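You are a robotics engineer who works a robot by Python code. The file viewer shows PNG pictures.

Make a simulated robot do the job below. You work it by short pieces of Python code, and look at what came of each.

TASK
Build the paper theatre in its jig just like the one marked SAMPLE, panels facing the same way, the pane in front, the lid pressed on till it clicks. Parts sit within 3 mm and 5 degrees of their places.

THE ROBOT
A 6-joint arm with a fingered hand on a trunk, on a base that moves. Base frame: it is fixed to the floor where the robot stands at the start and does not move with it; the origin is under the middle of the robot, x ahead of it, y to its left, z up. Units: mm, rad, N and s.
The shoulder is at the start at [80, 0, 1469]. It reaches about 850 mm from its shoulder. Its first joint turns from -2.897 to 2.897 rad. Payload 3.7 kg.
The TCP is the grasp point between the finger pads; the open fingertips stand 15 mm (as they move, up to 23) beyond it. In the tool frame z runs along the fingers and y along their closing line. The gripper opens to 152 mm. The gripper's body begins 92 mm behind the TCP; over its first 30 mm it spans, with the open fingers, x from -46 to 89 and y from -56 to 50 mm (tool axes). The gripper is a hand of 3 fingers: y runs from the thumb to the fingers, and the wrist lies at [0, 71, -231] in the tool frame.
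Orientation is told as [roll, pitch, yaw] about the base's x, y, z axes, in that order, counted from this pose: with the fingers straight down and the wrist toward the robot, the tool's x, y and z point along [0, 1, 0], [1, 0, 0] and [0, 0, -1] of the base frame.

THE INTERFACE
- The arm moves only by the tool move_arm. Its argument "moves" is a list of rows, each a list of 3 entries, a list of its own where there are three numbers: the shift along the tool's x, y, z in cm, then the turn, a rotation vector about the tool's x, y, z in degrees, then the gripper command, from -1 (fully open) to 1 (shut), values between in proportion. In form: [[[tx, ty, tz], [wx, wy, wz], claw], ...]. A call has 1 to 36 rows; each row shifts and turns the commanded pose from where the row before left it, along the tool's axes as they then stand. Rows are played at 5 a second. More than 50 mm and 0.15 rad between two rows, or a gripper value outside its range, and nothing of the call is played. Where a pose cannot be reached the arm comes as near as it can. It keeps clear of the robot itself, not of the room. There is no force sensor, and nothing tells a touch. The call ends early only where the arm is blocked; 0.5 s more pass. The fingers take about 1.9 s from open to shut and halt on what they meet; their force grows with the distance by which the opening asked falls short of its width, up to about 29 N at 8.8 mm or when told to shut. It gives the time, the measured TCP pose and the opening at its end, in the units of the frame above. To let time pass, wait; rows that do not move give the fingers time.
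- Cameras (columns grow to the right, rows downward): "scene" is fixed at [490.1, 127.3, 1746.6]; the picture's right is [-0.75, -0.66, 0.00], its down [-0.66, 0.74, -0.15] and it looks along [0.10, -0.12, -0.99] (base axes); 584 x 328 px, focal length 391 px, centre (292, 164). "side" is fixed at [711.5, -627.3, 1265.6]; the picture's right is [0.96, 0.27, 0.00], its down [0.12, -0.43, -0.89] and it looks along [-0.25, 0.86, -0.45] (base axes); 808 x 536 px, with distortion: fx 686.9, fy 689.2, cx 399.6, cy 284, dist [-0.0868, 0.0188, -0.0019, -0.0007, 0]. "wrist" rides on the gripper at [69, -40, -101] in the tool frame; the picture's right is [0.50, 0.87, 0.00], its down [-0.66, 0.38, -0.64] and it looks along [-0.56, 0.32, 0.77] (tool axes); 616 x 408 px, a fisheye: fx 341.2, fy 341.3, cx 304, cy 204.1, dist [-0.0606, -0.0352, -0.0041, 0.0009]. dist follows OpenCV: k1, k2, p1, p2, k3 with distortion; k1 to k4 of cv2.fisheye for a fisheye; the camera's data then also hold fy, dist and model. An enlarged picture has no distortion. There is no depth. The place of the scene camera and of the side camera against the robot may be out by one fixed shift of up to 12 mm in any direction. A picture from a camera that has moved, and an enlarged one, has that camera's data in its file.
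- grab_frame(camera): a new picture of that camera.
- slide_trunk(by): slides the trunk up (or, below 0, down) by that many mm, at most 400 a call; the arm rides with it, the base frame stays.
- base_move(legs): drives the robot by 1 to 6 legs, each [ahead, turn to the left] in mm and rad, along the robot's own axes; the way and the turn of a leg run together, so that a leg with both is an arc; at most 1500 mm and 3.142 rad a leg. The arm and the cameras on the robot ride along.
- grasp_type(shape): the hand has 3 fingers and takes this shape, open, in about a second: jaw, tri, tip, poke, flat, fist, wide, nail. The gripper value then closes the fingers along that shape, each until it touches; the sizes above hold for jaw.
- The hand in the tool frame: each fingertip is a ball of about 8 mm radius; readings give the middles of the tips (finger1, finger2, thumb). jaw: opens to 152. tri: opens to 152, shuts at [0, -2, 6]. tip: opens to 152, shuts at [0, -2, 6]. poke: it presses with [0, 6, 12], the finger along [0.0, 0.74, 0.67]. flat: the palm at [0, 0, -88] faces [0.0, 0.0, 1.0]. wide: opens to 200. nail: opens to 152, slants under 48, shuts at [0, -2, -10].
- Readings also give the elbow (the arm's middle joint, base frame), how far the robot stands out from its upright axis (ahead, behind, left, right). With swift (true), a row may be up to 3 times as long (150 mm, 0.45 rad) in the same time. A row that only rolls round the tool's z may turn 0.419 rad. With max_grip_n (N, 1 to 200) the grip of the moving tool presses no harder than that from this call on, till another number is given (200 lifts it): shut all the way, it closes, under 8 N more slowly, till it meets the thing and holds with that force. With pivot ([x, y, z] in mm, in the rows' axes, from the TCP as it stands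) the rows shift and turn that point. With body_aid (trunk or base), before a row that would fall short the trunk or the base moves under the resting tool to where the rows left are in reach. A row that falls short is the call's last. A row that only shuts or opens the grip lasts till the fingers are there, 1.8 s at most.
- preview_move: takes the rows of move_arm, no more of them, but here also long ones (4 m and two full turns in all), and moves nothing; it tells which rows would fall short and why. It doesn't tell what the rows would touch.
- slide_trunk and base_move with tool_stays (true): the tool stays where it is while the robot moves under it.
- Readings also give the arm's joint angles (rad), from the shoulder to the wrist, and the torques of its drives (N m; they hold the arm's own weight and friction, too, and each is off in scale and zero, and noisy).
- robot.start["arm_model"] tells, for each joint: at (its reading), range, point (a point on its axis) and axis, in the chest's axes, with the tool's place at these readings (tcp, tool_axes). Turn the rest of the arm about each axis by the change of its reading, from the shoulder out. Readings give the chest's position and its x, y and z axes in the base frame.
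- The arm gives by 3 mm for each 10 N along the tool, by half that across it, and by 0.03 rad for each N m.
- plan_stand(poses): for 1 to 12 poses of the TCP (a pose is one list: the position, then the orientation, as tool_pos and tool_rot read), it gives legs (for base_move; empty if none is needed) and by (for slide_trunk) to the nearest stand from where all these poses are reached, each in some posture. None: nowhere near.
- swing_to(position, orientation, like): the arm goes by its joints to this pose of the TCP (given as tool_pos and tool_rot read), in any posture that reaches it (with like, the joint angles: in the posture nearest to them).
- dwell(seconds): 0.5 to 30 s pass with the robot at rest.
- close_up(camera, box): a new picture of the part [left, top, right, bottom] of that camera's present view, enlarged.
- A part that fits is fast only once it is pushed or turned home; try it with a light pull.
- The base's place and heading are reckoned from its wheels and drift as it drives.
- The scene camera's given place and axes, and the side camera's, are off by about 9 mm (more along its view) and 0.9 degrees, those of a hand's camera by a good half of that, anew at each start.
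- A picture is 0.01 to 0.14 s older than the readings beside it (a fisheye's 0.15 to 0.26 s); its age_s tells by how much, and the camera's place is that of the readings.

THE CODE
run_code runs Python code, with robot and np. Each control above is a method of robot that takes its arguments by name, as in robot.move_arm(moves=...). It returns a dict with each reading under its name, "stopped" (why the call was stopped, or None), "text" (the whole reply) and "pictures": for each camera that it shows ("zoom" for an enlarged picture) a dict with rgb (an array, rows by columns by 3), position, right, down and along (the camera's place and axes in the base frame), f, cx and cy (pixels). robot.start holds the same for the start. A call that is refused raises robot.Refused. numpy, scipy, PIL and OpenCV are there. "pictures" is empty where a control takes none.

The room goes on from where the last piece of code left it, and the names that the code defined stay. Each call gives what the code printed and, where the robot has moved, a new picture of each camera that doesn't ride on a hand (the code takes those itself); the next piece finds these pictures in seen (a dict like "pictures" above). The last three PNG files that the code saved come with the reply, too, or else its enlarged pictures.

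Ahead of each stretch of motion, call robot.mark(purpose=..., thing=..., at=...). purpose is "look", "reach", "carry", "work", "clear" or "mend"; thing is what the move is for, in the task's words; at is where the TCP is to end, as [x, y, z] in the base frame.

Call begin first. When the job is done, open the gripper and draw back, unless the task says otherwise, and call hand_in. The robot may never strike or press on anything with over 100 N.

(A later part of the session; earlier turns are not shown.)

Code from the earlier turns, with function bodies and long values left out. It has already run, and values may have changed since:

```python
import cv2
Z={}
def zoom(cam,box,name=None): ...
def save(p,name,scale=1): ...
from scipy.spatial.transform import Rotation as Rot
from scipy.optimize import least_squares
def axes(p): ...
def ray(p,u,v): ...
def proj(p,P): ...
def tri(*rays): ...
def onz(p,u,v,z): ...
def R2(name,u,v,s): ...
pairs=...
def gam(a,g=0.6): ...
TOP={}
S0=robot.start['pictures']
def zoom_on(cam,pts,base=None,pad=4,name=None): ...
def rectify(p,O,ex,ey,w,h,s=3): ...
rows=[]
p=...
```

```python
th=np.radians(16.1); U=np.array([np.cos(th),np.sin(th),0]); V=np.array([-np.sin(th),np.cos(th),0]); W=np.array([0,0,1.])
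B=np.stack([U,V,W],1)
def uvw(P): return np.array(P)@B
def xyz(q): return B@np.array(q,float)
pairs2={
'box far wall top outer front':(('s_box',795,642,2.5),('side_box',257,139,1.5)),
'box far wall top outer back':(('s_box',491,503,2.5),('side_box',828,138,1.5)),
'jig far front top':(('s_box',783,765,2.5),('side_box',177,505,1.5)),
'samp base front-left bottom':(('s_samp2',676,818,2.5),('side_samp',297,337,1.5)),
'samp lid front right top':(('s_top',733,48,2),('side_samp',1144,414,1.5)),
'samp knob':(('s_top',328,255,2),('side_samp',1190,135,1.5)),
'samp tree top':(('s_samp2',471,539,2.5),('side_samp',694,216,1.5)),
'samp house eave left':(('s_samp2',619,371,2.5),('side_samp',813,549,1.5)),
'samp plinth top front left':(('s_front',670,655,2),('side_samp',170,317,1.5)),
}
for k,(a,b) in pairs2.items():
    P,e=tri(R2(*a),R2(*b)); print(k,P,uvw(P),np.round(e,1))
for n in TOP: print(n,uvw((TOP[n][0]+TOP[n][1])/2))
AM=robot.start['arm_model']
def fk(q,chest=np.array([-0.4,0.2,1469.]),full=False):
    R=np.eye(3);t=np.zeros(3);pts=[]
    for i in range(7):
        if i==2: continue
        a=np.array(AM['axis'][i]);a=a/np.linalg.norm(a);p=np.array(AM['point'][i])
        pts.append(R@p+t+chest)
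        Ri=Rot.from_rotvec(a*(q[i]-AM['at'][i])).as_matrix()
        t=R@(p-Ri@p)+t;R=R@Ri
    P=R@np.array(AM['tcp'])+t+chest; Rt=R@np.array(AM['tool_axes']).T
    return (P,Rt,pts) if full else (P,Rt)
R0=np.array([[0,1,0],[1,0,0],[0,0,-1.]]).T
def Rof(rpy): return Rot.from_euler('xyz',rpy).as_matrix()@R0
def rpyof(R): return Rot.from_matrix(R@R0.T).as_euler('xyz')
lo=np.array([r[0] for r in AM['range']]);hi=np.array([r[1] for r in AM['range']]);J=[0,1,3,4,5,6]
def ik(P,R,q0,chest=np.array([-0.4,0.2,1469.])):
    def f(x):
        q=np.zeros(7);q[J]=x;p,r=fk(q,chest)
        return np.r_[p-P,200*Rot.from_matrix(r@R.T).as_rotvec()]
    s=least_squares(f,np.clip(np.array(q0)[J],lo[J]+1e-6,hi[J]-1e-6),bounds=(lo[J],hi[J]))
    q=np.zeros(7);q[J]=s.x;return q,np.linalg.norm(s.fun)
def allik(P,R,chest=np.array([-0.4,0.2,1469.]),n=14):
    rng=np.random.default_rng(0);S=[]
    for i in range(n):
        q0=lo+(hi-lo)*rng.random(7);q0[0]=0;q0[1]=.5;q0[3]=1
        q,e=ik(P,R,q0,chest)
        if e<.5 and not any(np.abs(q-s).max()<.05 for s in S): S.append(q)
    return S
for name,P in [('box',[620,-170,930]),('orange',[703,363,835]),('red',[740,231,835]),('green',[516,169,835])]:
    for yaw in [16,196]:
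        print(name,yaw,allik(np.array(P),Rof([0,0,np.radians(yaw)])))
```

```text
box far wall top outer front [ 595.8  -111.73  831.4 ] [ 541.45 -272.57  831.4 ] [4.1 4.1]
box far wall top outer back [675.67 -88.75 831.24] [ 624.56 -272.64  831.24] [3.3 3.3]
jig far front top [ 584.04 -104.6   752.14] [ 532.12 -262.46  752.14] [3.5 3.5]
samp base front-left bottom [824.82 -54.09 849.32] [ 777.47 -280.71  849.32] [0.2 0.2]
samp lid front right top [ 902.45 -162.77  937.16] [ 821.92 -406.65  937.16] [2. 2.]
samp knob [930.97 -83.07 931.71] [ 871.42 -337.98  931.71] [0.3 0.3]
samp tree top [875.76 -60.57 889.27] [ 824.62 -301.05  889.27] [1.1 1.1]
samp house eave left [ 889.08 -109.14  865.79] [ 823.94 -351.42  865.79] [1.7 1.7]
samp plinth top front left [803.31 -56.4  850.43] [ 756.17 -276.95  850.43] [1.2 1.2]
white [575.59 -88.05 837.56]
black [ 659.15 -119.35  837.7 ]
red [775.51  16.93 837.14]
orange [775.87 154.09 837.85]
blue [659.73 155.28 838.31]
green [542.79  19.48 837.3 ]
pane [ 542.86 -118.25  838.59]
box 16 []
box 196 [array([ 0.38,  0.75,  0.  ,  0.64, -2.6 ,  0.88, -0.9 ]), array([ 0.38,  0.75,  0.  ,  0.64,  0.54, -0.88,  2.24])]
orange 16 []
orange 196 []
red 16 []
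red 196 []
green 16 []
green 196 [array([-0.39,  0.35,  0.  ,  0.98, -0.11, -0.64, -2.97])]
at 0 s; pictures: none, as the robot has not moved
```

```python
tg={'boxF':xyz([548,-334,850]),'boxB':xyz([615,-334,850]),'boxHi':xyz([615,-334,945]),'orange':[703,363,838],'orangeHi':[703,363,950],'red':[740,231,838],'redHi':[740,231,950],'green':[516,169,838],'greenHi':[516,169,950],'pane':[554,37,838],'lid':[698,167,785]}
for cz in [1300,1200,1100]:
    print('chest',cz)
    for name,P in tg.items():
        for yaw in [16,196]:
            print('  ',name,yaw,[np.round(s,2).tolist() for s in allik(np.array(P,float),Rof([0,0,np.radians(yaw)]),np.array([0,0,cz]),n=8)])
```

```text
chest 1300
   boxF 16 []
   boxF 196 [[0.38, 0.69, 0.0, 1.1, 0.43, -1.23, 2.45]]
   boxB 16 []
   boxB 196 [[0.31, 1.0, 0.0, 0.47, -2.67, 0.91, -0.77], [0.31, 0.99, 0.0, 0.47, 0.47, -0.91, 2.37]]
   boxHi 16 []
   boxHi 196 [[0.31, 0.97, 0.0, 0.89, 0.38, -1.27, 2.55]]
   orange 16 []
   orange 196 []
   orangeHi 16 []
   orangeHi 196 []
   red 16 []
   red 196 []
   redHi 16 []
   redHi 196 []
   green 16 []
   green 196 []
   greenHi 16 []
   greenHi 196 []
   pane 16 []
   pane 196 [[-0.04, 0.36, 0.0, 1.63, 0.16, -1.31, 2.92]]
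   lid 16 []
   lid 196 []
chest 1200
   boxF 16 []
   boxF 196 [[0.38, 0.77, 0.0, 1.32, 0.41, -1.51, 2.58]]
   boxB 16 []
   boxB 196 [[0.31, 0.97, 0.0, 0.9, 0.38, -1.28, 2.56]]
   boxHi 16 []
   boxHi 196 [[0.31, 1.09, 0.0, 1.02, 0.36, -1.5, 2.64]]
   orange 16 []
   orange 196 []
   orangeHi 16 []
   orangeHi 196 []
   red 16 []
   red 196 []
   redHi 16 []
   redHi 196 []
   green 16 []
   green 196 []
   greenHi 16 []
   greenHi 196 []
   pane 16 []
   pane 196 [[-0.04, 0.49, 0.0, 1.83, 0.15, -1.64, 2.97]]
   lid 16 []
   lid 196 []
chest 1100
   boxF 16 []
   boxF 196 [[0.38, 0.93, 0.0, 1.41, 0.41, -1.74, 2.68]]
   boxB 16 []
   boxB 196 [[0.31, 1.1, 0.0, 1.02, 0.36, -1.51, 2.65]]
   boxHi 16 []
   boxHi 196 [[0.31, 1.28, 0.0, 0.98, 0.36, -1.64, 2.7]]
   orange 16 []
   orange 196 []
   orangeHi 16 []
   orangeHi 196 []
   red 16 []
   red 196 []
   redHi 16 []
   redHi 196 []
   green 16 []
   green 196 []
   greenHi 16 []
   greenHi 196 []
   pane 16 []
   pane 196 []
   lid 16 []
   lid 196 []
at 0 s; pictures: none, as the robot has not moved
```

```python
# analytic IK (spherical wrist), shoulder position S in base frame, heading h
A_=[np.array(a)/ (np.linalg.norm(a) or 1) for a in AM['axis']]; P_=[np.array(p) for p in AM['point']]; q_at=np.array(AM['at'])
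Rt0=np.array(AM['tool_axes']).T; Wt=Rt0.T@(P_[5]-np.array(AM['tcp'])); print('wrist in tool',Wt)
def rz(a): c,s=np.cos(a),np.sin(a); return np.array([[c,-s,0],[s,c,0],[0,0,1.]])
def rax(a,t):
    K=np.array([[0,-a[2],a[1]],[a[2],0,-a[0]],[-a[1],a[0],0]]); return np.eye(3)+np.sin(t)*K+(1-np.cos(t))*K@K
az0=np.arctan2(P_[5][1],P_[5][0]-80)
def pl(p): return np.array([np.hypot(p[0]-80,p[1]),p[2]])
E0=pl(P_[3]);W0=pl(P_[5]);L1=np.linalg.norm(E0);L2=np.linalg.norm(W0-E0)
a10=np.arctan2(E0[1],E0[0]);a20=np.arctan2(*(W0-E0)[::-1]); a50=np.arctan2(A_[4][2],np.hypot(*A_[4][:2]))
a7t=Rt0.T@A_[6]; 
print(L1,L2,np.degrees([a10,a20,a50]),a7t)
def wrap(a): return (a+np.pi)%(2*np.pi)-np.pi
def aik(P,R,S,h=0.,flip=False):
    w=rz(-h)@(P+R@Wt-S);R=rz(-h)@R
    az=np.arctan2(w[1],w[0]);r=np.hypot(w[0],w[1]);d=np.hypot(r,w[2])
    c=(d*d-L1*L1-L2*L2)/(2*L1*L2)
    if abs(c)>1: return None
    e=np.arccos(c);a1=np.arctan2(w[2],r)-np.arctan2(L2*np.sin(e),L1+L2*np.cos(e))
    q=np.zeros(7);q[0]=q_at[0]-(az-az0);q[1]=q_at[1]+a1-a10;q[3]=q_at[3]+e-(a20-a10)
    R3=rax(A_[0],q[0]-q_at[0])@rax(A_[1],q[1]-q_at[1])@rax(A_[3],q[3]-q_at[3])
    Rw=R3.T@R@Rt0.T   # = R5 R6 R7 (deltas)
    t=Rw@A_[6]; ang=np.arccos(np.clip(t@A_[4],-1,1)); q[5]=ang if flip else -ang
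    v=rax(A_[5],q[5]-q_at[5])@A_[6]
    def angle(a,u,v):
        u=u-a*(a@u);v=v-a*(a@v);return np.arctan2(a@np.cross(u,v),u@v)
    d5=angle(A_[4],v,t);q[4]=wrap(q_at[4]+d5)
    R7=(rax(A_[4],d5)@rax(A_[5],q[5]-q_at[5])).T@Rw
    q[6]=wrap(q_at[6]+angle(A_[6],A_[5],R7@A_[5]))
    return q
def margin(q):
    if q is None: return -9
    return min(np.min(q[J]-lo[J]),np.min(hi[J]-q[J]))
print(aik(np.array([554,37,838.]),Rof([0,0,np.radians(196)]),np.array([80,0,1300.])))
RY={0:Rof([0,0,th]),1:Rof([0,0,th+np.pi])}
picks={'orange':(776,154),'blue':(660,155),'red':(776,17),'green':(543,19),'black':(659,-119),'white':(576,-88),'pane':(543,-118),'lid':(717,-33),'boxF':(550,-334),'boxB':(616,-334)}
def zr(name,y,us,vs,m=.04):
    u,v=picks[name]; zz=(785,945) if name=='lid' else (838,945)
    ok=[]
    for zs in range(1050,1481,10):
        qs=[aik(xyz([u,v,z]),RY[y],xyz([us,vs,zs]),th) for z in zz]
        if all(margin(q)>m for q in qs) and (y==0 or qs[0][6]*qs[1][6]>0): ok.append((zs,qs[0][6]))
    if not ok: return '      -     '
    return '%4d-%4d%s  '%(ok[0][0],ok[-1][0],' ' if y==0 else ('+' if ok[0][1]>0 else '-'))
for us in [200,260,320]:
    for vs in [-100,0,100,200]:
        print('shoulder',us,vs)
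        for y in (0,1): print('  ',y,' '.join(n[:4]+':'+zr(n,y,us,vs) for n in picks))
```

```text
wrist in tool [  -0.03   70.67 -230.58]
343.079728343136 263.99965812934914 [-76.79 -23.65 -16.03] [-0.   -0.64  0.77]
[-0.04  0.36  0.    1.63  0.16 -1.31  2.92]
shoulder 200 -100
   0 oran:      -      blue:      -      red:      -      gree:      -      blac:      -      whit:      -      pane:      -      lid:      -      boxF:      -      boxB:      -     
   1 oran:1050-1280-   blue:1140-1450-   red:1230-1380-   gree:1280-1480-   blac:      -      whit:      -      pane:      -      lid:      -      boxF:1260-1480+   boxB:1210-1480+  
shoulder 200 0
   0 oran:      -      blue:      -      red:      -      gree:      -      blac:      -      whit:      -      pane:      -      lid:      -      boxF:      -      boxB:      -     
   1 oran:1050-1360-   blue:1190-1480-   red:      -      gree:      -      blac:1250-1480+   whit:1320-1480+   pane:1280-1480+   lid:      -      boxF:1220-1480+   boxB:1130-1430+  
shoulder 200 100
   0 oran:      -      blue:      -      red:      -      gree:      -      blac:      -      whit:      -      pane:      -      lid:      -      boxF:      -      boxB:      -     
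   1 oran:      -      blue:      -      red:      -      gree:1320-1480+   blac:1160-1480+   whit:1250-1480+   pane:1270-1480+   lid:1190-1400+   boxF:1100-1380+   boxB:1050-1310+  
shoulder 200 200
   0 oran:      -      blue:      -      red:      -      gree:      -      blac:      -      whit:      -      pane:      -      lid:      -      boxF:      -      boxB:      -     
   1 oran:      -      blue:      -      red:1050-1350+   gree:1270-1480+   blac:1060-1400+   whit:1220-1480+   pane:1230-1480+   lid:1050-1350+   boxF:1110-1140+   boxB:      -     
shoulder 260 -100
   0 oran:      -      blue:      -      red:      -      gree:      -      blac:      -      whit:      -      pane:      -      lid:      -      boxF:      -      boxB:      -     
   1 oran:1050-1390-   blue:1210-1480-   red:1250-1460-   gree:1300-1480-   blac:      -      whit:      -      pane:      -      lid:1460-1470-   boxF:1300-1480+   boxB:1260-1480+  
shoulder 260 0
   0 oran:      -      blue:      -      red:      -      gree:      -      blac:      -      whit:      -      pane:      -      lid:      -      boxF:      -      boxB:      -     
   1 oran:1130-1450-   blue:1240-1480-   red:      -      gree:      -      blac:1250-1480+   whit:1300-1480+   pane:1300-1480+   lid:      -      boxF:1270-1480+   boxB:1210-1480+  
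shoulder 260 100
   0 oran:      -      blue:      -      red:      -      gree:      -      blac:      -      whit:      -      pane:      -      lid:      -      boxF:      -      boxB:      -     
   1 oran:      -      blue:      -      red:1400-1470+   gree:1310-1480+   blac:1230-1480+   whit:1290-1480+   pane:1300-1480+   lid:1220-1460+   boxF:1190-1430+   boxB:1090-1380+  
shoulder 260 200
   0 oran:      -      blue:      -      red:      -      gree:      -      blac:      -      whit:      -      pane:      -      lid:      -      boxF:      -      boxB:      -     
   1 oran:      -      blue:      -      red:1080-1430+   gree:1300-1480+   blac:1170-1460+   whit:1270-1480+   pane:1280-1480+   lid:1160-1420+   boxF:1050-1250+   boxB:      -     
shoulder 320 -100
   0 oran:      -      blue:      -      red:      -      gree:      -      blac:      -      whit:      -      pane:      -      lid:      -      boxF:      -      boxB:      -     
   1 oran:1140-1460-   blue:1260-1480-   red:1260-1480-   gree:1360-1480-   blac:      -      whit:      -      pane:      -      lid:1420-1480-   boxF:1320-1480+   boxB:1290-1480+  
shoulder 320 0
   0 oran:      -      blue:      -      red:      -      gree:      -      blac:      -      whit:      -      pane:      -      lid:      -      boxF:      -      boxB:      -     
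   1 oran:1190-1480-   blue:1280-1480-   red:      -      gree:      -      blac:1280-1480+   whit:1340-1480+   pane:1360-1480+   lid:      -      boxF:1310-1480+   boxB:1260-1480+  
shoulder 320 100
   0 oran:      -      blue:      -      red:      -      gree:      -      blac:      -      whit:      -      pane:      -      lid:      -      boxF:      -      boxB:      -     
   1 oran:      -      blue:1430-1480-   red:1380-1480+   gree:1380-1480+   blac:1270-1480+   whit:1310-1480+   pane:1330-1480+   lid:1250-1480+   boxF:1250-1460+   boxB:1190-1420+  
shoulder 320 200
   0 oran:      -      blue:      -      red:      -      gree:      -      blac:      -      whit:      -      pane:      -      lid:      -      boxF:      -      boxB:      -     
   1 oran:      -      blue:      -      red:1180-1480+   gree:1330-1480+   blac:1240-1480+   whit:1300-1480+   pane:1320-1480+   lid:1220-1470+   boxF:1060-1300+   boxB:1050-1240+
at 0 s; pictures: none, as the robot has not moved
```

```python
t=np.radians(30); O=xyz([777.5,-280.7,849.3]); dS=xyz([np.cos(t),0,-np.sin(t)]); upS=xyz([np.sin(t),0,np.cos(t)])
for k in ['samp tree top','samp house eave left','samp knob','samp lid front right top']:
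    P,e=tri(*[R2(*a) for a in pairs2[k]]); print(k,(P-O)@dS,(P-O)@-V,(P-O)@upS)
ims=[]
for cam in ['side_samp','s_samp2']:
    row=[]
    for dep in [43,54,65]:
        row.append(gam(rectify(Z[cam],O+dep*dS+100*upS,-V,-upS,130,100),.55))
    ims.append(np.hstack(row))
save(np.vstack(ims),'a.png',1.2)
p=zoom('side',[0,300,400,536]); save(gam(p['rgb']),'b.png')
p=zoom('scene',[320,170,584,328]); save(gam(p['rgb']),'c.png',1.5)
```

```text
samp tree top 20.822226529503755 20.352433383064614 58.17458519870164
samp house eave left 31.975715358887946 70.71616167196403 37.5063369029729
samp knob 40.13193873266868 57.28162175138581 118.326717592199
samp lid front right top -5.466274348977524 125.94664240151498 98.29877393341542
at 0 s; pictures: a.png, b.png, c.png
```

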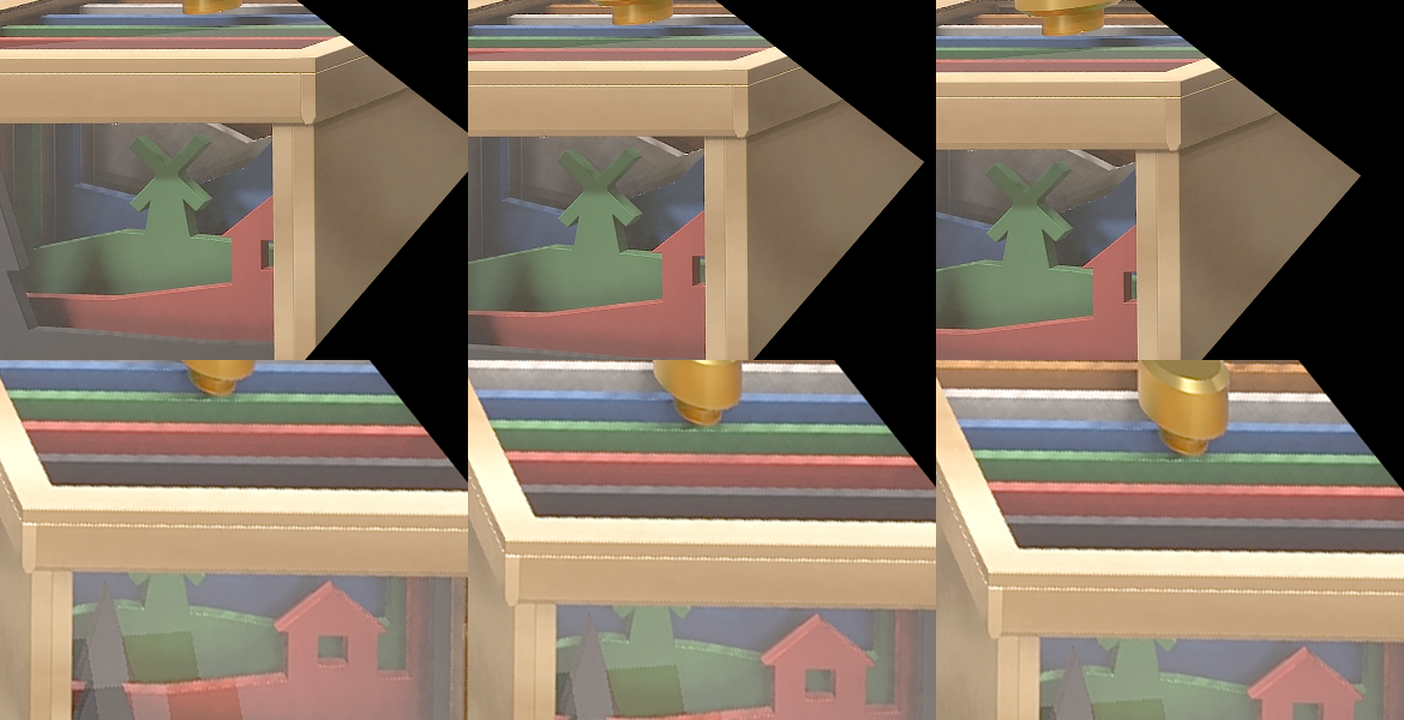

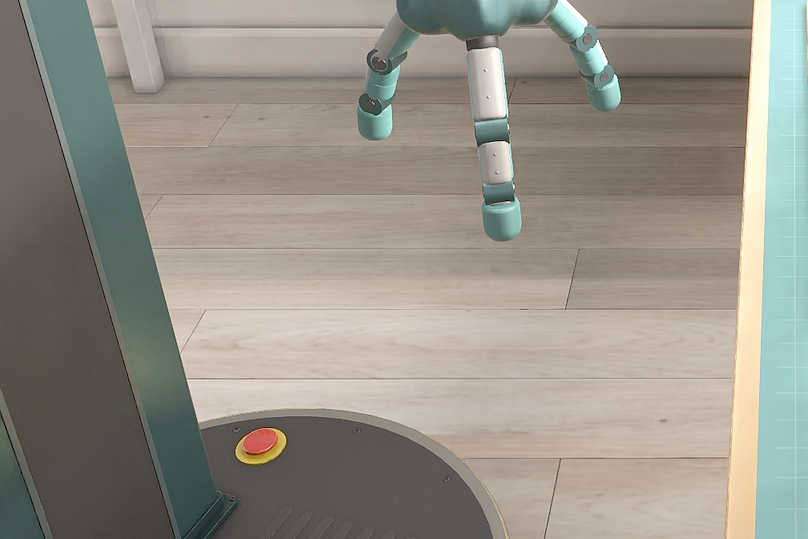

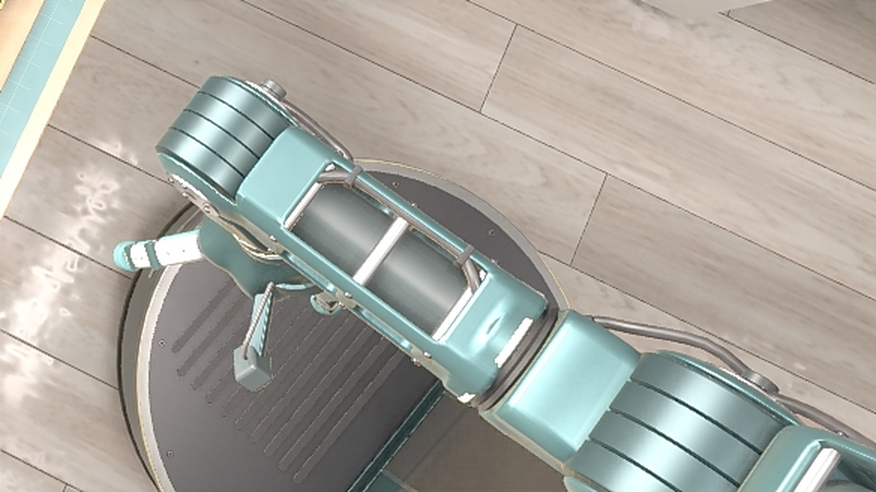

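```python
slot_u=lambda i: 549.5+11.2*i   # 0 = front
need=[('orange',1,(838,900)),('blue',1,(838,940)),('green',1,(838,940)),('black',1,(838,940)),('white',1,(838,940)),('pane',1,(838,940)),('lid',1,(785,900)),('boxF',1,(850,935)),('boxB',1,(850,935))]
res=[]
for us in range(320,441,20):
  for vs in range(170,281,15):
    for zs in range(1150,1400,25):
        ms={}
        for n,y,zz in need:
            m=9
            for z in zz:
                q=aik(xyz([*picks[n],z]),RY[y],xyz([us,vs,zs]),th-.5)
                mm=margin(q)
                if q is not None and q[6]<0: mm=-5
                if q is not None: mm=min(mm,(q[3]-.25)/3)
                m=min(m,mm)
            ms[n]=m
        res.append((min(ms.values()),us,vs,zs,min(ms,key=ms.get)))
res.sort(reverse=True)
for us in range(320,441,20):
    print([ (round(r[0],3),)+r[1:] for r in res if r[1]==us][:3])
for us,vs in [(380,230),(400,230),(360,230)]:
  for n in ['red','orange']:
    print(us,vs,n,[(zs,round(margin(aik(xyz([*picks[n],838]),RY[0],xyz([us,vs,zs]),th-.5)),2)) for zs in range(1340,1481,20)])
# table edge, column
for u,v in [(1308,235),(1035,690)]: print('table edge',uvw(onz(Z['s_box'],u/2.5,v/2.5,741)))
for u,v in [(360,535),(377,190)]: print('table edge',uvw(onz(S0['side'],u,v,741)))
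pz=zoom('side',[0,300,400,536]); pz2=zoom('scene',[320,170,584,328])
print(tri(ray(pz,237,497),ray(pz2,440/1.5,383/1.5)))
for z in (150,200,250,300): print(z,onz(pz,237,497,z),onz(pz,260,440,z),onz(pz,300,409,z),onz(pz2,440/1.5,383/1.5,z))
```

```text
[(np.float64(-0.077), 320, 185, 1300, 'orange'), (np.float64(-0.105), 320, 170, 1325, 'orange'), (np.float64(-0.108), 320, 170, 1300, 'blue')]
[(np.float64(-0.075), 340, 185, 1300, 'orange'), (np.float64(-0.104), 340, 170, 1325, 'orange'), (np.float64(-0.106), 340, 170, 1300, 'blue')]
[(np.float64(-0.068), 360, 185, 1325, 'orange'), (np.float64(-0.078), 360, 185, 1300, 'green'), (np.float64(-0.083), 360, 200, 1300, 'green')]
[(np.float64(-0.065), 380, 185, 1325, 'orange'), (np.float64(-0.095), 380, 170, 1375, 'orange'), (np.float64(-0.098), 380, 170, 1350, 'orange')]
[(np.float64(-0.053), 400, 200, 1325, 'green'), (np.float64(-0.055), 400, 185, 1350, 'orange'), (np.float64(-0.062), 400, 185, 1325, 'orange')]
[(np.float64(-0.05), 420, 185, 1350, 'orange'), (np.float64(-0.085), 420, 185, 1325, 'pane'), (np.float64(-0.09), 420, 170, 1375, 'orange')]
[(np.float64(-0.037), 440, 185, 1375, 'orange'), (np.float64(-0.057), 440, 185, 1350, 'blue'), (np.float64(-0.086), 440, 170, 1375, 'orange')]
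380 230 red [(1340, np.float64(-0.18)), (1360, np.float64(-0.08)), (1380, np.float64(0.04)), (1400, -9), (1420, -9), (1440, -9), (1460, -9), (1480, -9)]
380 230 orange [(1340, np.float64(-0.39)), (1360, np.float64(-0.31)), (1380, np.float64(-0.23)), (1400, np.float64(-0.13)), (1420, np.float64(-0.03)), (1440, np.float64(0.12)), (1460, -9), (1480, -9)]
400 230 red [(1340, np.float64(-0.24)), (1360, np.float64(-0.16)), (1380, np.float64(-0.07)), (1400, np.float64(0.04)), (1420, np.float64(0.24)), (1440, -9), (1460, -9), (1480, -9)]
400 230 orange [(1340, np.float64(-0.44)), (1360, np.float64(-0.36)), (1380, np.float64(-0.28)), (1400, np.float64(-0.2)), (1420, np.float64(-0.11)), (1440, np.float64(-0.0)), (1460, np.float64(0.14)), (1480, -9)]
360 230 red [(1340, np.float64(-0.07)), (1360, np.float64(0.09)), (1380, -9), (1400, -9), (1420, -9), (1440, -9), (1460, -9), (1480, -9)]
360 230 orange [(1340, np.float64(-0.32)), (1360, np.float64(-0.24)), (1380, np.float64(-0.15)), (1400, np.float64(-0.03)), (1420, np.float64(0.14)), (1440, -9), (1460, -9), (1480, -9)]
table edge [ 459.89 -465.73  741.  ]
table edge [ 475.19 -313.86  741.  ]
table edge [ 471.95 -308.28  741.  ]
table edge [461.74 739.58 741.  ]
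(array([ 23.07, -18.81, 442.86]), [40.101803820023534, 40.101803820023626])
150 [-160.08  203.3   150.  ] [-187.9   280.77  150.  ] [-173.63  335.08  150.  ] [-130.49  -72.66  150.  ]
200 [-121.02  166.07  200.  ] [-147.59  240.07  200.  ] [-133.96  291.95  200.  ] [-111.06  -66.4   200.  ]
250 [-81.96 128.84 250.  ] [-107.28  199.37  250.  ] [-94.29 248.82 250.  ] [-91.62 -60.14 250.  ]
300 [-42.89  91.62 300.  ] [-66.97 158.67 300.  ] [-54.62 205.68 300.  ] [-72.19 -53.88 300.  ]
at 0 s; pictures: 030_zoom.png, 031_zoom.png
```

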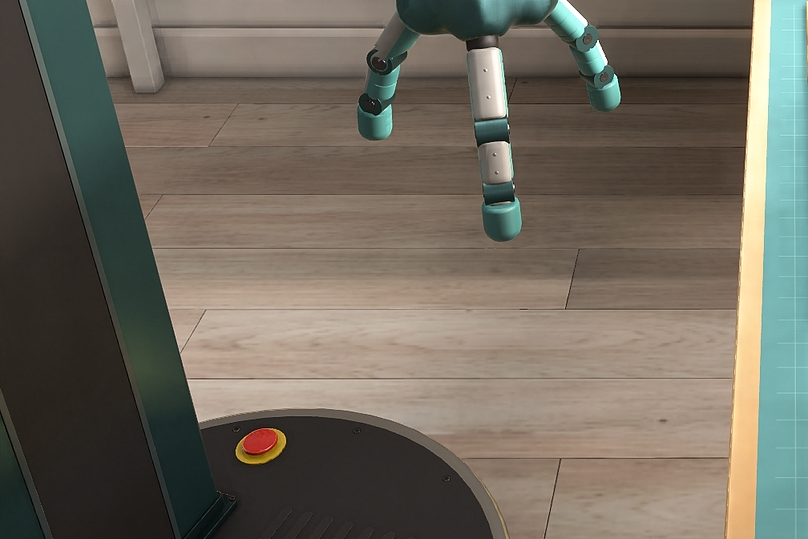

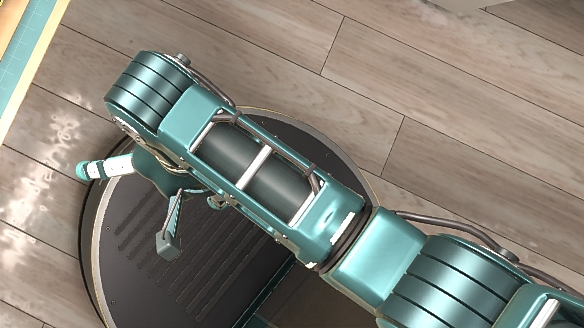

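```python
def show(us,vs,zs,h=-.5,names=None):
    print('stand',us,vs,zs)
    for n,zz in [('orange',(838,870,940)),('blue',(838,870,940)),('red',(838,870,940)),('green',(838,870,940)),('black',(838,870,940)),('white',(838,870,940)),('pane',(838,870,940)),('lid',(780,870,900)),('boxF',(848,890,935)),('boxB',(848,890,935))]:
        if names and n not in names: continue
        s=''
        for z in zz:
            q=aik(xyz([*picks[n],z]),RY[1],xyz([us,vs,zs]),th+h)
            s+=' | '+('   none   ' if q is None else 'j2 %.2f j4 %.2f j5 %.2f j6 %.2f j7 %.2f'%tuple(q[[1,3,4,5,6]]))
        print('  %-7s'%n,s)
show(380,225,1250); show(390,215,1275); show(300,90,1340,-.3)
```

```text
stand 380 225 1250
  orange   | j2 0.23 j4 2.05 j5 0.14 j6 -1.59 j7 2.98 | j2 0.28 j4 2.11 j5 0.14 j6 -1.71 j7 3.00 | j2 0.44 j4 2.20 j5 0.15 j6 -1.96 j7 3.03
  blue     | j2 -0.07 j4 2.43 j5 0.21 j6 -1.69 j7 2.92 | j2 0.01 j4 2.50 j5 0.21 j6 -1.84 j7 2.95 | j2 0.25 j4 2.63 j5 0.25 j6 -2.19 j7 3.04
  red      | j2 0.36 j4 1.84 j5 0.35 j6 -1.58 j7 2.69 | j2 0.41 j4 1.89 j5 0.36 j6 -1.68 j7 2.73 | j2 0.55 j4 1.98 j5 0.37 j6 -1.89 j7 2.81
  green    | j2 -0.05 j4 2.41 j5 0.68 j6 -1.94 j7 2.38 | j2 0.02 j4 2.49 j5 0.72 j6 -2.05 j7 2.49 | j2 0.26 j4 2.61 j5 0.90 j6 -2.30 j7 2.80
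  black    | j2 0.40 j4 1.77 j5 0.59 j6 -1.73 j7 2.34 | j2 0.45 j4 1.82 j5 0.60 j6 -1.82 j7 2.40 | j2 0.58 j4 1.91 j5 0.65 j6 -1.99 j7 2.54
  white    | j2 0.24 j4 2.03 j5 0.68 j6 -1.89 j7 2.30 | j2 0.29 j4 2.09 j5 0.71 j6 -1.98 j7 2.38 | j2 0.45 j4 2.19 j5 0.80 j6 -2.16 j7 2.57
  pane     | j2 0.28 j4 1.96 j5 0.72 j6 -1.93 j7 2.21 | j2 0.34 j4 2.02 j5 0.76 j6 -2.01 j7 2.29 | j2 0.49 j4 2.11 j5 0.86 j6 -2.18 j7 2.49
  lid      | j2 0.25 j4 1.77 j5 0.47 j6 -1.49 j7 2.46 | j2 0.37 j4 1.96 j5 0.47 j6 -1.77 j7 2.60 | j2 0.43 j4 2.00 j5 0.49 j6 -1.86 j7 2.65
  boxF     | j2 0.99 j4 0.67 j5 0.69 j6 -1.52 j7 1.76 | j2 0.99 j4 0.81 j5 0.69 j6 -1.64 j7 1.86 | j2 1.03 j4 0.90 j5 0.70 j6 -1.74 j7 1.94
  boxB     |    none    | j2 1.09 j4 0.60 j5 0.67 j6 -1.48 j7 1.87 | j2 1.11 j4 0.73 j5 0.66 j6 -1.60 j7 1.96
stand 390 215 1275
  orange   | j2 0.16 j4 2.04 j5 0.12 j6 -1.51 j7 2.99 | j2 0.21 j4 2.11 j5 0.12 j6 -1.63 j7 3.00 | j2 0.36 j4 2.22 j5 0.13 j6 -1.89 j7 3.04
  blue     | j2 -0.15 j4 2.40 j5 0.19 j6 -1.57 j7 2.91 | j2 -0.09 j4 2.48 j5 0.19 j6 -1.72 j7 2.94 | j2 0.13 j4 2.63 j5 0.21 j6 -2.07 j7 3.02
  red      | j2 0.29 j4 1.84 j5 0.35 j6 -1.52 j7 2.67 | j2 0.34 j4 1.91 j5 0.35 j6 -1.62 j7 2.71 | j2 0.46 j4 2.02 j5 0.36 j6 -1.84 j7 2.80
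  green    | j2 -0.14 j4 2.39 j5 0.67 j6 -1.86 j7 2.29 | j2 -0.08 j4 2.47 j5 0.70 j6 -1.98 j7 2.39 | j2 0.14 j4 2.62 j5 0.85 j6 -2.23 j7 2.68
  black    | j2 0.34 j4 1.77 j5 0.59 j6 -1.68 j7 2.30 | j2 0.38 j4 1.84 j5 0.60 j6 -1.77 j7 2.37 | j2 0.50 j4 1.95 j5 0.64 j6 -1.96 j7 2.50
  white    | j2 0.17 j4 2.03 j5 0.67 j6 -1.84 j7 2.24 | j2 0.22 j4 2.10 j5 0.70 j6 -1.93 j7 2.32 | j2 0.36 j4 2.21 j5 0.78 j6 -2.12 j7 2.51
  pane     | j2 0.22 j4 1.96 j5 0.72 j6 -1.88 j7 2.14 | j2 0.26 j4 2.02 j5 0.74 j6 -1.97 j7 2.23 | j2 0.40 j4 2.14 j5 0.84 j6 -2.15 j7 2.43
  lid      | j2 0.19 j4 1.75 j5 0.47 j6 -1.42 j7 2.43 | j2 0.30 j4 1.97 j5 0.47 j6 -1.71 j7 2.57 | j2 0.35 j4 2.03 j5 0.48 j6 -1.80 j7 2.62
  boxF     | j2 0.92 j4 0.72 j5 0.69 j6 -1.52 j7 1.74 | j2 0.92 j4 0.87 j5 0.69 j6 -1.64 j7 1.84 | j2 0.96 j4 0.97 j5 0.70 j6 -1.74 j7 1.92
  boxB     | j2 1.04 j4 0.46 j5 0.69 j6 -1.34 j7 1.74 | j2 1.00 j4 0.70 j5 0.67 j6 -1.50 j7 1.87 | j2 1.02 j4 0.83 j5 0.67 j6 -1.61 j7 1.96
stand 300 90 1340
  orange   | j2 0.35 j4 1.50 j5 -0.11 j6 -1.16 j7 -2.98 | j2 0.37 j4 1.59 j5 -0.11 j6 -1.27 j7 -2.99 | j2 0.44 j4 1.75 j5 -0.10 j6 -1.50 j7 -3.01
  blue     | j2 0.02 j4 1.95 j5 -0.15 j6 -1.29 j7 -2.93 | j2 0.05 j4 2.04 j5 -0.14 j6 -1.41 j7 -2.95 | j2 0.16 j4 2.21 j5 -0.14 j6 -1.68 j7 -2.99
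  red      | j2 0.35 j4 1.49 j5 0.12 j6 -1.16 j7 2.95 | j2 0.37 j4 1.59 j5 0.12 j6 -1.27 j7 2.97 | j2 0.45 j4 1.75 j5 0.11 j6 -1.50 j7 3.00
  green    | j2 -0.31 j4 2.26 j5 0.26 j6 -1.30 j7 2.77 | j2 -0.27 j4 2.36 j5 0.25 j6 -1.43 j7 2.80 | j2 -0.14 j4 2.56 j5 0.25 j6 -1.75 j7 2.88
  black    | j2 0.19 j4 1.73 j5 0.40 j6 -1.34 j7 2.54 | j2 0.21 j4 1.82 j5 0.39 j6 -1.45 j7 2.59 | j2 0.30 j4 1.98 j5 0.39 j6 -1.68 j7 2.68
  white    | j2 -0.05 j4 2.03 j5 0.44 j6 -1.43 j7 2.49 | j2 -0.02 j4 2.12 j5 0.43 j6 -1.54 j7 2.54 | j2 0.10 j4 2.29 j5 0.45 j6 -1.80 j7 2.66
  pane     | j2 -0.06 j4 2.03 j5 0.52 j6 -1.50 j7 2.35 | j2 -0.02 j4 2.13 j5 0.52 j6 -1.61 j7 2.42 | j2 0.09 j4 2.30 j5 0.54 j6 -1.85 j7 2.56
  lid      | j2 0.20 j4 1.49 j5 0.25 j6 -1.04 j7 2.75 | j2 0.25 j4 1.78 j5 0.22 j6 -1.36 j7 2.83 | j2 0.28 j4 1.85 j5 0.22 j6 -1.46 j7 2.85
  boxF     | j2 0.51 j4 1.27 j5 0.64 j6 -1.48 j7 2.01 | j2 0.53 j4 1.39 j5 0.63 j6 -1.60 j7 2.10 | j2 0.57 j4 1.50 j5 0.64 j6 -1.72 j7 2.18
  boxB     | j2 0.62 j4 1.08 j5 0.61 j6 -1.34 j7 2.06 | j2 0.63 j4 1.22 j5 0.59 j6 -1.47 j7 2.15 | j2 0.66 j4 1.33 j5 0.59 j6 -1.59 j7 2.23
at 0 s; pictures: none, as the robot has not moved
```

```python
show(345,90,1380,-1.45)
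for us in (335,345,355):
  for n in ['red','orange']:
    print(us,n,[(zs,round(float(margin(aik(xyz([*picks[n],838]),RY[0],xyz([us,90,zs]),th-1.45))),2)) for zs in range(1340,1421,10)])
w0=S0['wrist']; Ps=np.array(robot.start['tool_pos']); Rs=Rof(robot.start['tool_rot'])
CW_p=Rs.T@(w0['position']-Ps); CW_R=Rs.T@axes(w0); print(CW_p,CW_R)
def wcam(P,R):
    c=dict(w0); A=R@CW_R; c.update(position=P+R@CW_p,right=A[:,0],down=A[:,1],along=A[:,2]); return c
sunR=O+76*dS-96*V+70*upS; sunL=O+76*dS-30*V+70*upS
for q in ([0.0,0.35,0,1.7,0,-1.9,0],[0.0,0.45,0,1.6,0,-1.9,-.2],[0.05,0.3,0,1.9,0,-1.95,-.2],[0.05,0.4,0,1.8,0.0,-1.95,0],[0.1,0.4,0,1.7,0.0,-1.95,-.3]):
    P,R=fk(np.array(q)); c=wcam(P,R); d=c['position']-sunR
    print(q,uvw(P),np.degrees(rpyof(R)),'cam',uvw(c['position']),proj(c,[sunR,sunL]).ravel(),'angles',np.degrees([np.arctan2(d@V,-d@dS),np.arctan2(d@upS,-d@dS)]))
print(proj(w0,Ps+Rs@np.array([0,0,6])))
```

```text
stand 345 90 1380
  orange   | j2 0.20 j4 1.56 j5 -0.13 j6 -1.08 j7 -2.95 | j2 0.21 j4 1.67 j5 -0.12 j6 -1.19 j7 -2.96 | j2 0.27 j4 1.86 j5 -0.11 j6 -1.44 j7 -2.99
  blue     | j2 -0.13 j4 1.95 j5 -0.18 j6 -1.15 j7 -2.87 | j2 -0.11 j4 2.06 j5 -0.17 j6 -1.27 j7 -2.89 | j2 -0.03 j4 2.26 j5 -0.17 j6 -1.55 j7 -2.94
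  red      | j2 0.21 j4 1.56 j5 0.15 j6 -1.08 j7 2.92 | j2 0.22 j4 1.66 j5 0.14 j6 -1.20 j7 2.94 | j2 0.28 j4 1.85 j5 0.13 j6 -1.44 j7 2.97
  green    | j2 -0.45 j4 2.20 j5 0.35 j6 -1.14 j7 2.58 | j2 -0.44 j4 2.31 j5 0.34 j6 -1.26 j7 2.63 | j2 -0.36 j4 2.55 j5 0.32 j6 -1.55 j7 2.73
  black    | j2 0.07 j4 1.74 j5 0.45 j6 -1.27 j7 2.42 | j2 0.08 j4 1.84 j5 0.44 j6 -1.38 j7 2.47 | j2 0.15 j4 2.03 j5 0.43 j6 -1.61 j7 2.58
  white    | j2 -0.17 j4 1.99 j5 0.51 j6 -1.34 j7 2.31 | j2 -0.15 j4 2.10 j5 0.50 j6 -1.45 j7 2.37 | j2 -0.07 j4 2.30 j5 0.50 j6 -1.70 j7 2.51
  pane     | j2 -0.16 j4 1.98 j5 0.59 j6 -1.44 j7 2.16 | j2 -0.14 j4 2.08 j5 0.58 j6 -1.54 j7 2.22 | j2 -0.06 j4 2.29 j5 0.59 j6 -1.78 j7 2.38
  lid      | j2 0.08 j4 1.50 j5 0.30 j6 -0.94 j7 2.66 | j2 0.10 j4 1.82 j5 0.26 j6 -1.27 j7 2.76 | j2 0.12 j4 1.91 j5 0.25 j6 -1.38 j7 2.79
  boxF     | j2 0.45 j4 1.21 j5 0.67 j6 -1.45 j7 1.87 | j2 0.46 j4 1.36 j5 0.66 j6 -1.57 j7 1.96 | j2 0.49 j4 1.49 j5 0.67 j6 -1.69 j7 2.06
  boxB     | j2 0.54 j4 1.06 j5 0.64 j6 -1.32 j7 1.94 | j2 0.54 j4 1.22 j5 0.63 j6 -1.45 j7 2.03 | j2 0.56 j4 1.36 j5 0.62 j6 -1.57 j7 2.13
335 red [(1340, -0.22), (1350, -0.17), (1360, -0.12), (1370, -0.05), (1380, 0.03), (1390, -9.0), (1400, -9.0), (1410, -9.0), (1420, -9.0)]
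335 orange [(1340, -0.23), (1350, -0.18), (1360, -0.13), (1370, -0.07), (1380, 0.01), (1390, -9.0), (1400, -9.0), (1410, -9.0), (1420, -9.0)]
345 red [(1340, -0.27), (1350, -0.22), (1360, -0.18), (1370, -0.12), (1380, -0.06), (1390, 0.01), (1400, 0.11), (1410, -9.0), (1420, -9.0)]
345 orange [(1340, -0.28), (1350, -0.23), (1360, -0.18), (1370, -0.13), (1380, -0.08), (1390, -0.01), (1400, 0.09), (1410, -9.0), (1420, -9.0)]
355 red [(1340, -0.31), (1350, -0.27), (1360, -0.22), (1370, -0.18), (1380, -0.13), (1390, -0.07), (1400, -0.0), (1410, 0.08), (1420, -9.0)]
355 orange [(1340, -0.31), (1350, -0.27), (1360, -0.23), (1370, -0.18), (1380, -0.13), (1390, -0.08), (1400, -0.01), (1410, 0.07), (1420, -9.0)]
[  67.62  -39.54 -102.23] [[ 0.5  -0.66 -0.56]
 [ 0.86  0.38  0.32]
 [-0.   -0.64  0.76]]
[0.0, 0.35, 0, 1.7, 0, -1.9, 0] [ 580.51 -167.3  1044.53] [  0.   -48.61   0.  ] cam [ 500.46  -73.82 1082.47] [320.31 119.46 336.56  86.42] angles [35.   -0.87]
[0.0, 0.45, 0, 1.6, 0, -1.9, -0.2] [ 612.78 -157.17 1060.76] [ -2.56 -48.41  13.25] cam [ 516.12  -80.15 1096.98] [264.6  149.14 283.72 116.06] angles [34.83  1.86]
[0.05, 0.3, 0, 1.9, 0, -1.95, -0.2] [ 565.69 -170.18 1086.68] [ -4.79 -53.96  12.13] cam [ 470.12  -87.43 1111.32] [266.48 104.83 284.18  72.92] angles [31.44  0.39]
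[0.05, 0.4, 0, 1.8, 0.0, -1.95, 0] [ 590.53 -198.47 1102.14] [  0.   -54.33  -2.86] cam [ 512.15 -100.04 1129.63] [282.05  62.95 294.98  27.93] angles [31.81  5.14]
[0.1, 0.4, 0, 1.7, 0.0, -1.95, -0.3] [ 579.63 -193.43 1064.07] [ -3.8  -48.16  14.11] cam [ 483.23 -115.79 1099.67] [289.03 125.37 310.09  92.32] angles [29.78 -0.04]
[[304.34 178.76]]
at 0 s; pictures: none, as the robot has not moved
```

```python
ST={'r':robot.start}; CMD={'P':Ps.copy(),'R':Rs.copy(),'g':-1.0}
def pose(r=None):
    r=r or ST['r']; return np.array(r['tool_pos'],float),Rof(r['tool_rot'])
def mkrows(path,P0=None,R0_=None):
    P=CMD['P'] if P0 is None else P0; R=CMD['R'] if R0_ is None else R0_; rows=[]
    for Pn,Rn,g in path:
        rows.append([(R.T@(Pn-P)/10).tolist(),np.degrees(Rot.from_matrix(R.T@Rn).as_rotvec()).tolist(),float(g)])
        P,R=Pn,Rn
    return rows
def report(r):
    ST['r']=r; P,R=pose(r)
    print('t',r['time_s'],'stopped',r['stopped'],'uvw',uvw(P),'rpy',np.degrees(r['tool_rot']),'w',r['width'],'q',r['joint angles'])
    print('   err vs cmd',uvw(P-CMD['P']),np.degrees(Rot.from_matrix(R@CMD['R'].T).as_rotvec())@B,'tips',r['fingertips'],'chest',r['chest position'])
def go(path,**kw):
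    rows=mkrows(path); r=robot.move_arm(moves=rows,**kw)
    CMD.update(P=np.array(path[-1][0]),R=path[-1][1],g=path[-1][2]); report(r); return r
def stepsize(path):
    rows=mkrows(path); return len(rows),max(np.linalg.norm(x[0])*10 for x in rows),max(np.radians(np.linalg.norm(x[1])) for x in rows)
def ease(n): 
    s=np.arange(1,n+1)/n; return .5*s+.5*(3*s*s-2*s**3)
q0=np.array(robot.start['joint angles']); qL=np.array([0.1,0.12,0,2.0,0,-1.93,-0.25])
dP=Ps-fk(q0)[0]
path=[]
for s in ease(12):
    P,R=fk(q0+(qL-q0)*s); path.append((P+dP,R,-1))
    tips=[uvw(P+R@np.array(t_)) for t_ in robot.start['fingertips']]
    print(uvw(P),np.round(tips[0]),np.round(tips[1]))
print(stepsize(path)); c=wcam(*path[-1][:2]); d=c['position']-sunR
print(uvw(c['position']),proj(c,[sunR,sunL]).ravel(),np.degrees([np.arctan2(d@V,-d@dS),np.arctan2(d@upS,-d@dS)]))
print(robot.preview_move(moves=mkrows(path))['text'])
```

```text
[335.05 -79.43 805.95] [395. -20. 803.] [ 356. -161.  801.]
[353.45 -85.53 816.91] [413. -26. 817.] [ 376. -167.  814.]
[374.55 -93.13 831.61] [434. -33. 836.] [ 398. -174.  831.]
[ 396.82 -101.98  850.09] [455. -41. 858.] [ 421. -183.  852.]
[ 418.84 -111.7   872.06] [475. -50. 884.] [ 444. -192.  878.]
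[ 439.36 -121.85  896.93] [493. -59. 913.] [ 464. -202.  907.]
[ 457.42 -131.94  923.76] [509. -68. 942.] [ 483. -211.  938.]
[ 472.39 -141.48  951.34] [521. -76. 972.] [ 497. -220.  970.]
[ 484.06 -150.04  978.27] [ 530.  -83. 1001.] [ 509. -228. 1001.]
[ 492.52 -157.28 1003.05] [ 537.  -90. 1027.] [ 516. -234. 1029.]
[ 498.19 -162.99 1024.2 ] [ 540.  -94. 1049.] [ 521. -239. 1054.]
[ 501.6  -167.05 1040.27] [ 542.  -97. 1065.] [ 524. -242. 1072.]
(12, np.float64(33.877651800885914), np.float64(0.09369941442442266))
[ 408.2   -83.64 1070.33] [320.58 127.01 340.07  98.47] [30.06 -7.12]
every row is in reach
fingertips at the last pose, as now bent (base frame): [[549.0, 57.0, 1065.0], [570.0, -87.0, 1072.0], [481.0, -31.0, 971.0]]
at 0 s; pictures: scene, side
```

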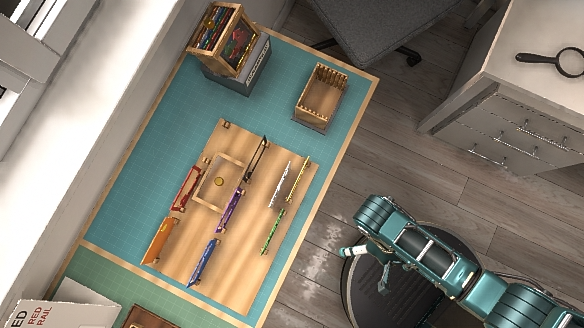

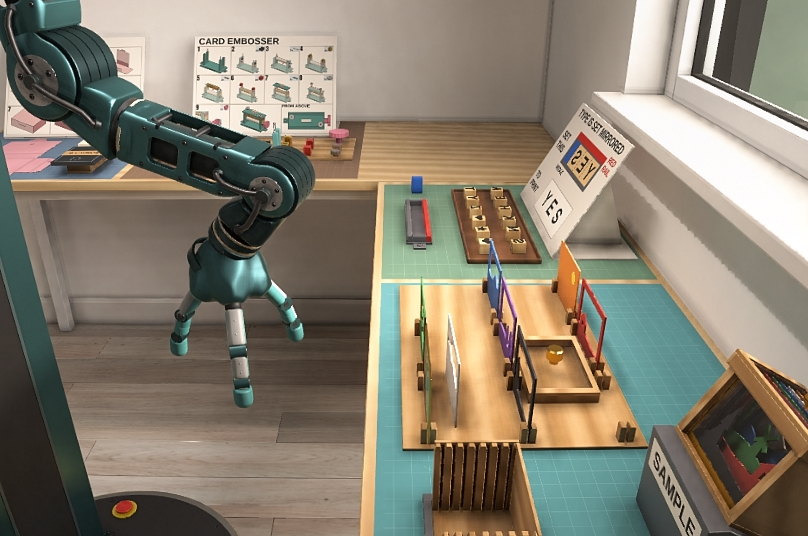

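```python
def mosaic(cam,box,k=6):
    H,Wd={'scene':(328,584),'side':(536,808),'wrist':(408,616)}[cam]
    tw,thh=Wd/k,H/k; x0,y0,x1,y1=box
    nx=max(1,int(np.ceil((x1-x0-tw)/(tw*.85)))+1); ny=max(1,int(np.ceil((y1-y0-thh)/(thh*.85)))+1)
    T=[]
    for y in np.linspace(y0,max(y0,y1-thh),ny):
        for x in np.linspace(x0,max(x0,x1-tw),nx):
            T.append(zoom(cam,[int(x),int(y),min(Wd,int(x+tw)+1),min(H,int(y+thh)+1)]))
    f=float(np.median([t['f'] for t in T]))
    ex=np.array([[(-t['cx'])/t['f'],(-t['cy'])/t['f'],(t['rgb'].shape[1]-1-t['cx'])/t['f'],(t['rgb'].shape[0]-1-t['cy'])/t['f']] for t in T])*f
    cx,cy=-ex[:,0].min(),-ex[:,1].min(); w,h=int(ex[:,2].max()+cx),int(ex[:,3].max()+cy)
    acc=np.zeros((h,w,3),np.float32);ws=np.zeros((h,w),np.float32)
    for t in T:
        s=f/t['f'];M=np.array([[s,0,cx-s*t['cx']],[0,s,cy-s*t['cy']]])
        hh,ww=t['rgb'].shape[:2]
        wt=np.minimum.outer(np.minimum(np.arange(hh),np.arange(hh)[::-1]),np.minimum(np.arange(ww),np.arange(ww)[::-1])).astype(np.float32)+.01
        wi=cv2.warpAffine(wt,M,(w,h)); acc+=cv2.warpAffine(t['rgb'].astype(np.float32),M,(w,h),flags=cv2.INTER_CUBIC)*wi[...,None]; ws+=wi
    o={k_:T[0][k_] for k_ in('position','right','down','along')}
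    o.update(rgb=np.clip(acc/np.maximum(ws,1e-6)[...,None],0,255).astype(np.uint8),f=f,cx=cx,cy=cy); return o
REF={'scene':mosaic('scene',[130,0,400,325]),'side':mosaic('side',[155,225,808,536])}
print([v['rgb'].shape for v in REF.values()])
OBS=[dict(r=robot.start,scene=REF['scene'],side=REF['side'],wrist=w0)]
robot.mark(purpose='look',thing='SAMPLE theatre (which way the rear panels face)',at=path[-1][0].tolist())
r=go(path)
w=robot.grab_frame(camera='wrist')['pictures']['wrist']; save(w,'a.png',2)
p=zoom_on('wrist',[O,O-126*V,O+105*upS,O-126*V+105*upS],base=w,pad=6,name='w_samp'); save(gam(p['rgb'],.6),'b.png',2)
```

```text
[(1941, 1621, 3), (1880, 3920, 3)]
t 2.9 stopped None uvw [ 501.46 -168.05 1039.9 ] rpy [ -4.35 -50.36  12.09] w 152.0 q [0.101, 0.124, 0.0, 1.998, 0.0, -1.932, -0.257]
   err vs cmd [-0.53 -1.86  0.77] [-0.08  0.13  0.38] tips [[73.2, 41.3, 6.0], [-72.7, 42.6, 6.4], [0.1, -83.8, 5.8]] chest [-0.5, 0.2, 1469.0]
at 3 s; pictures: scene, side, a.png, b.png
```

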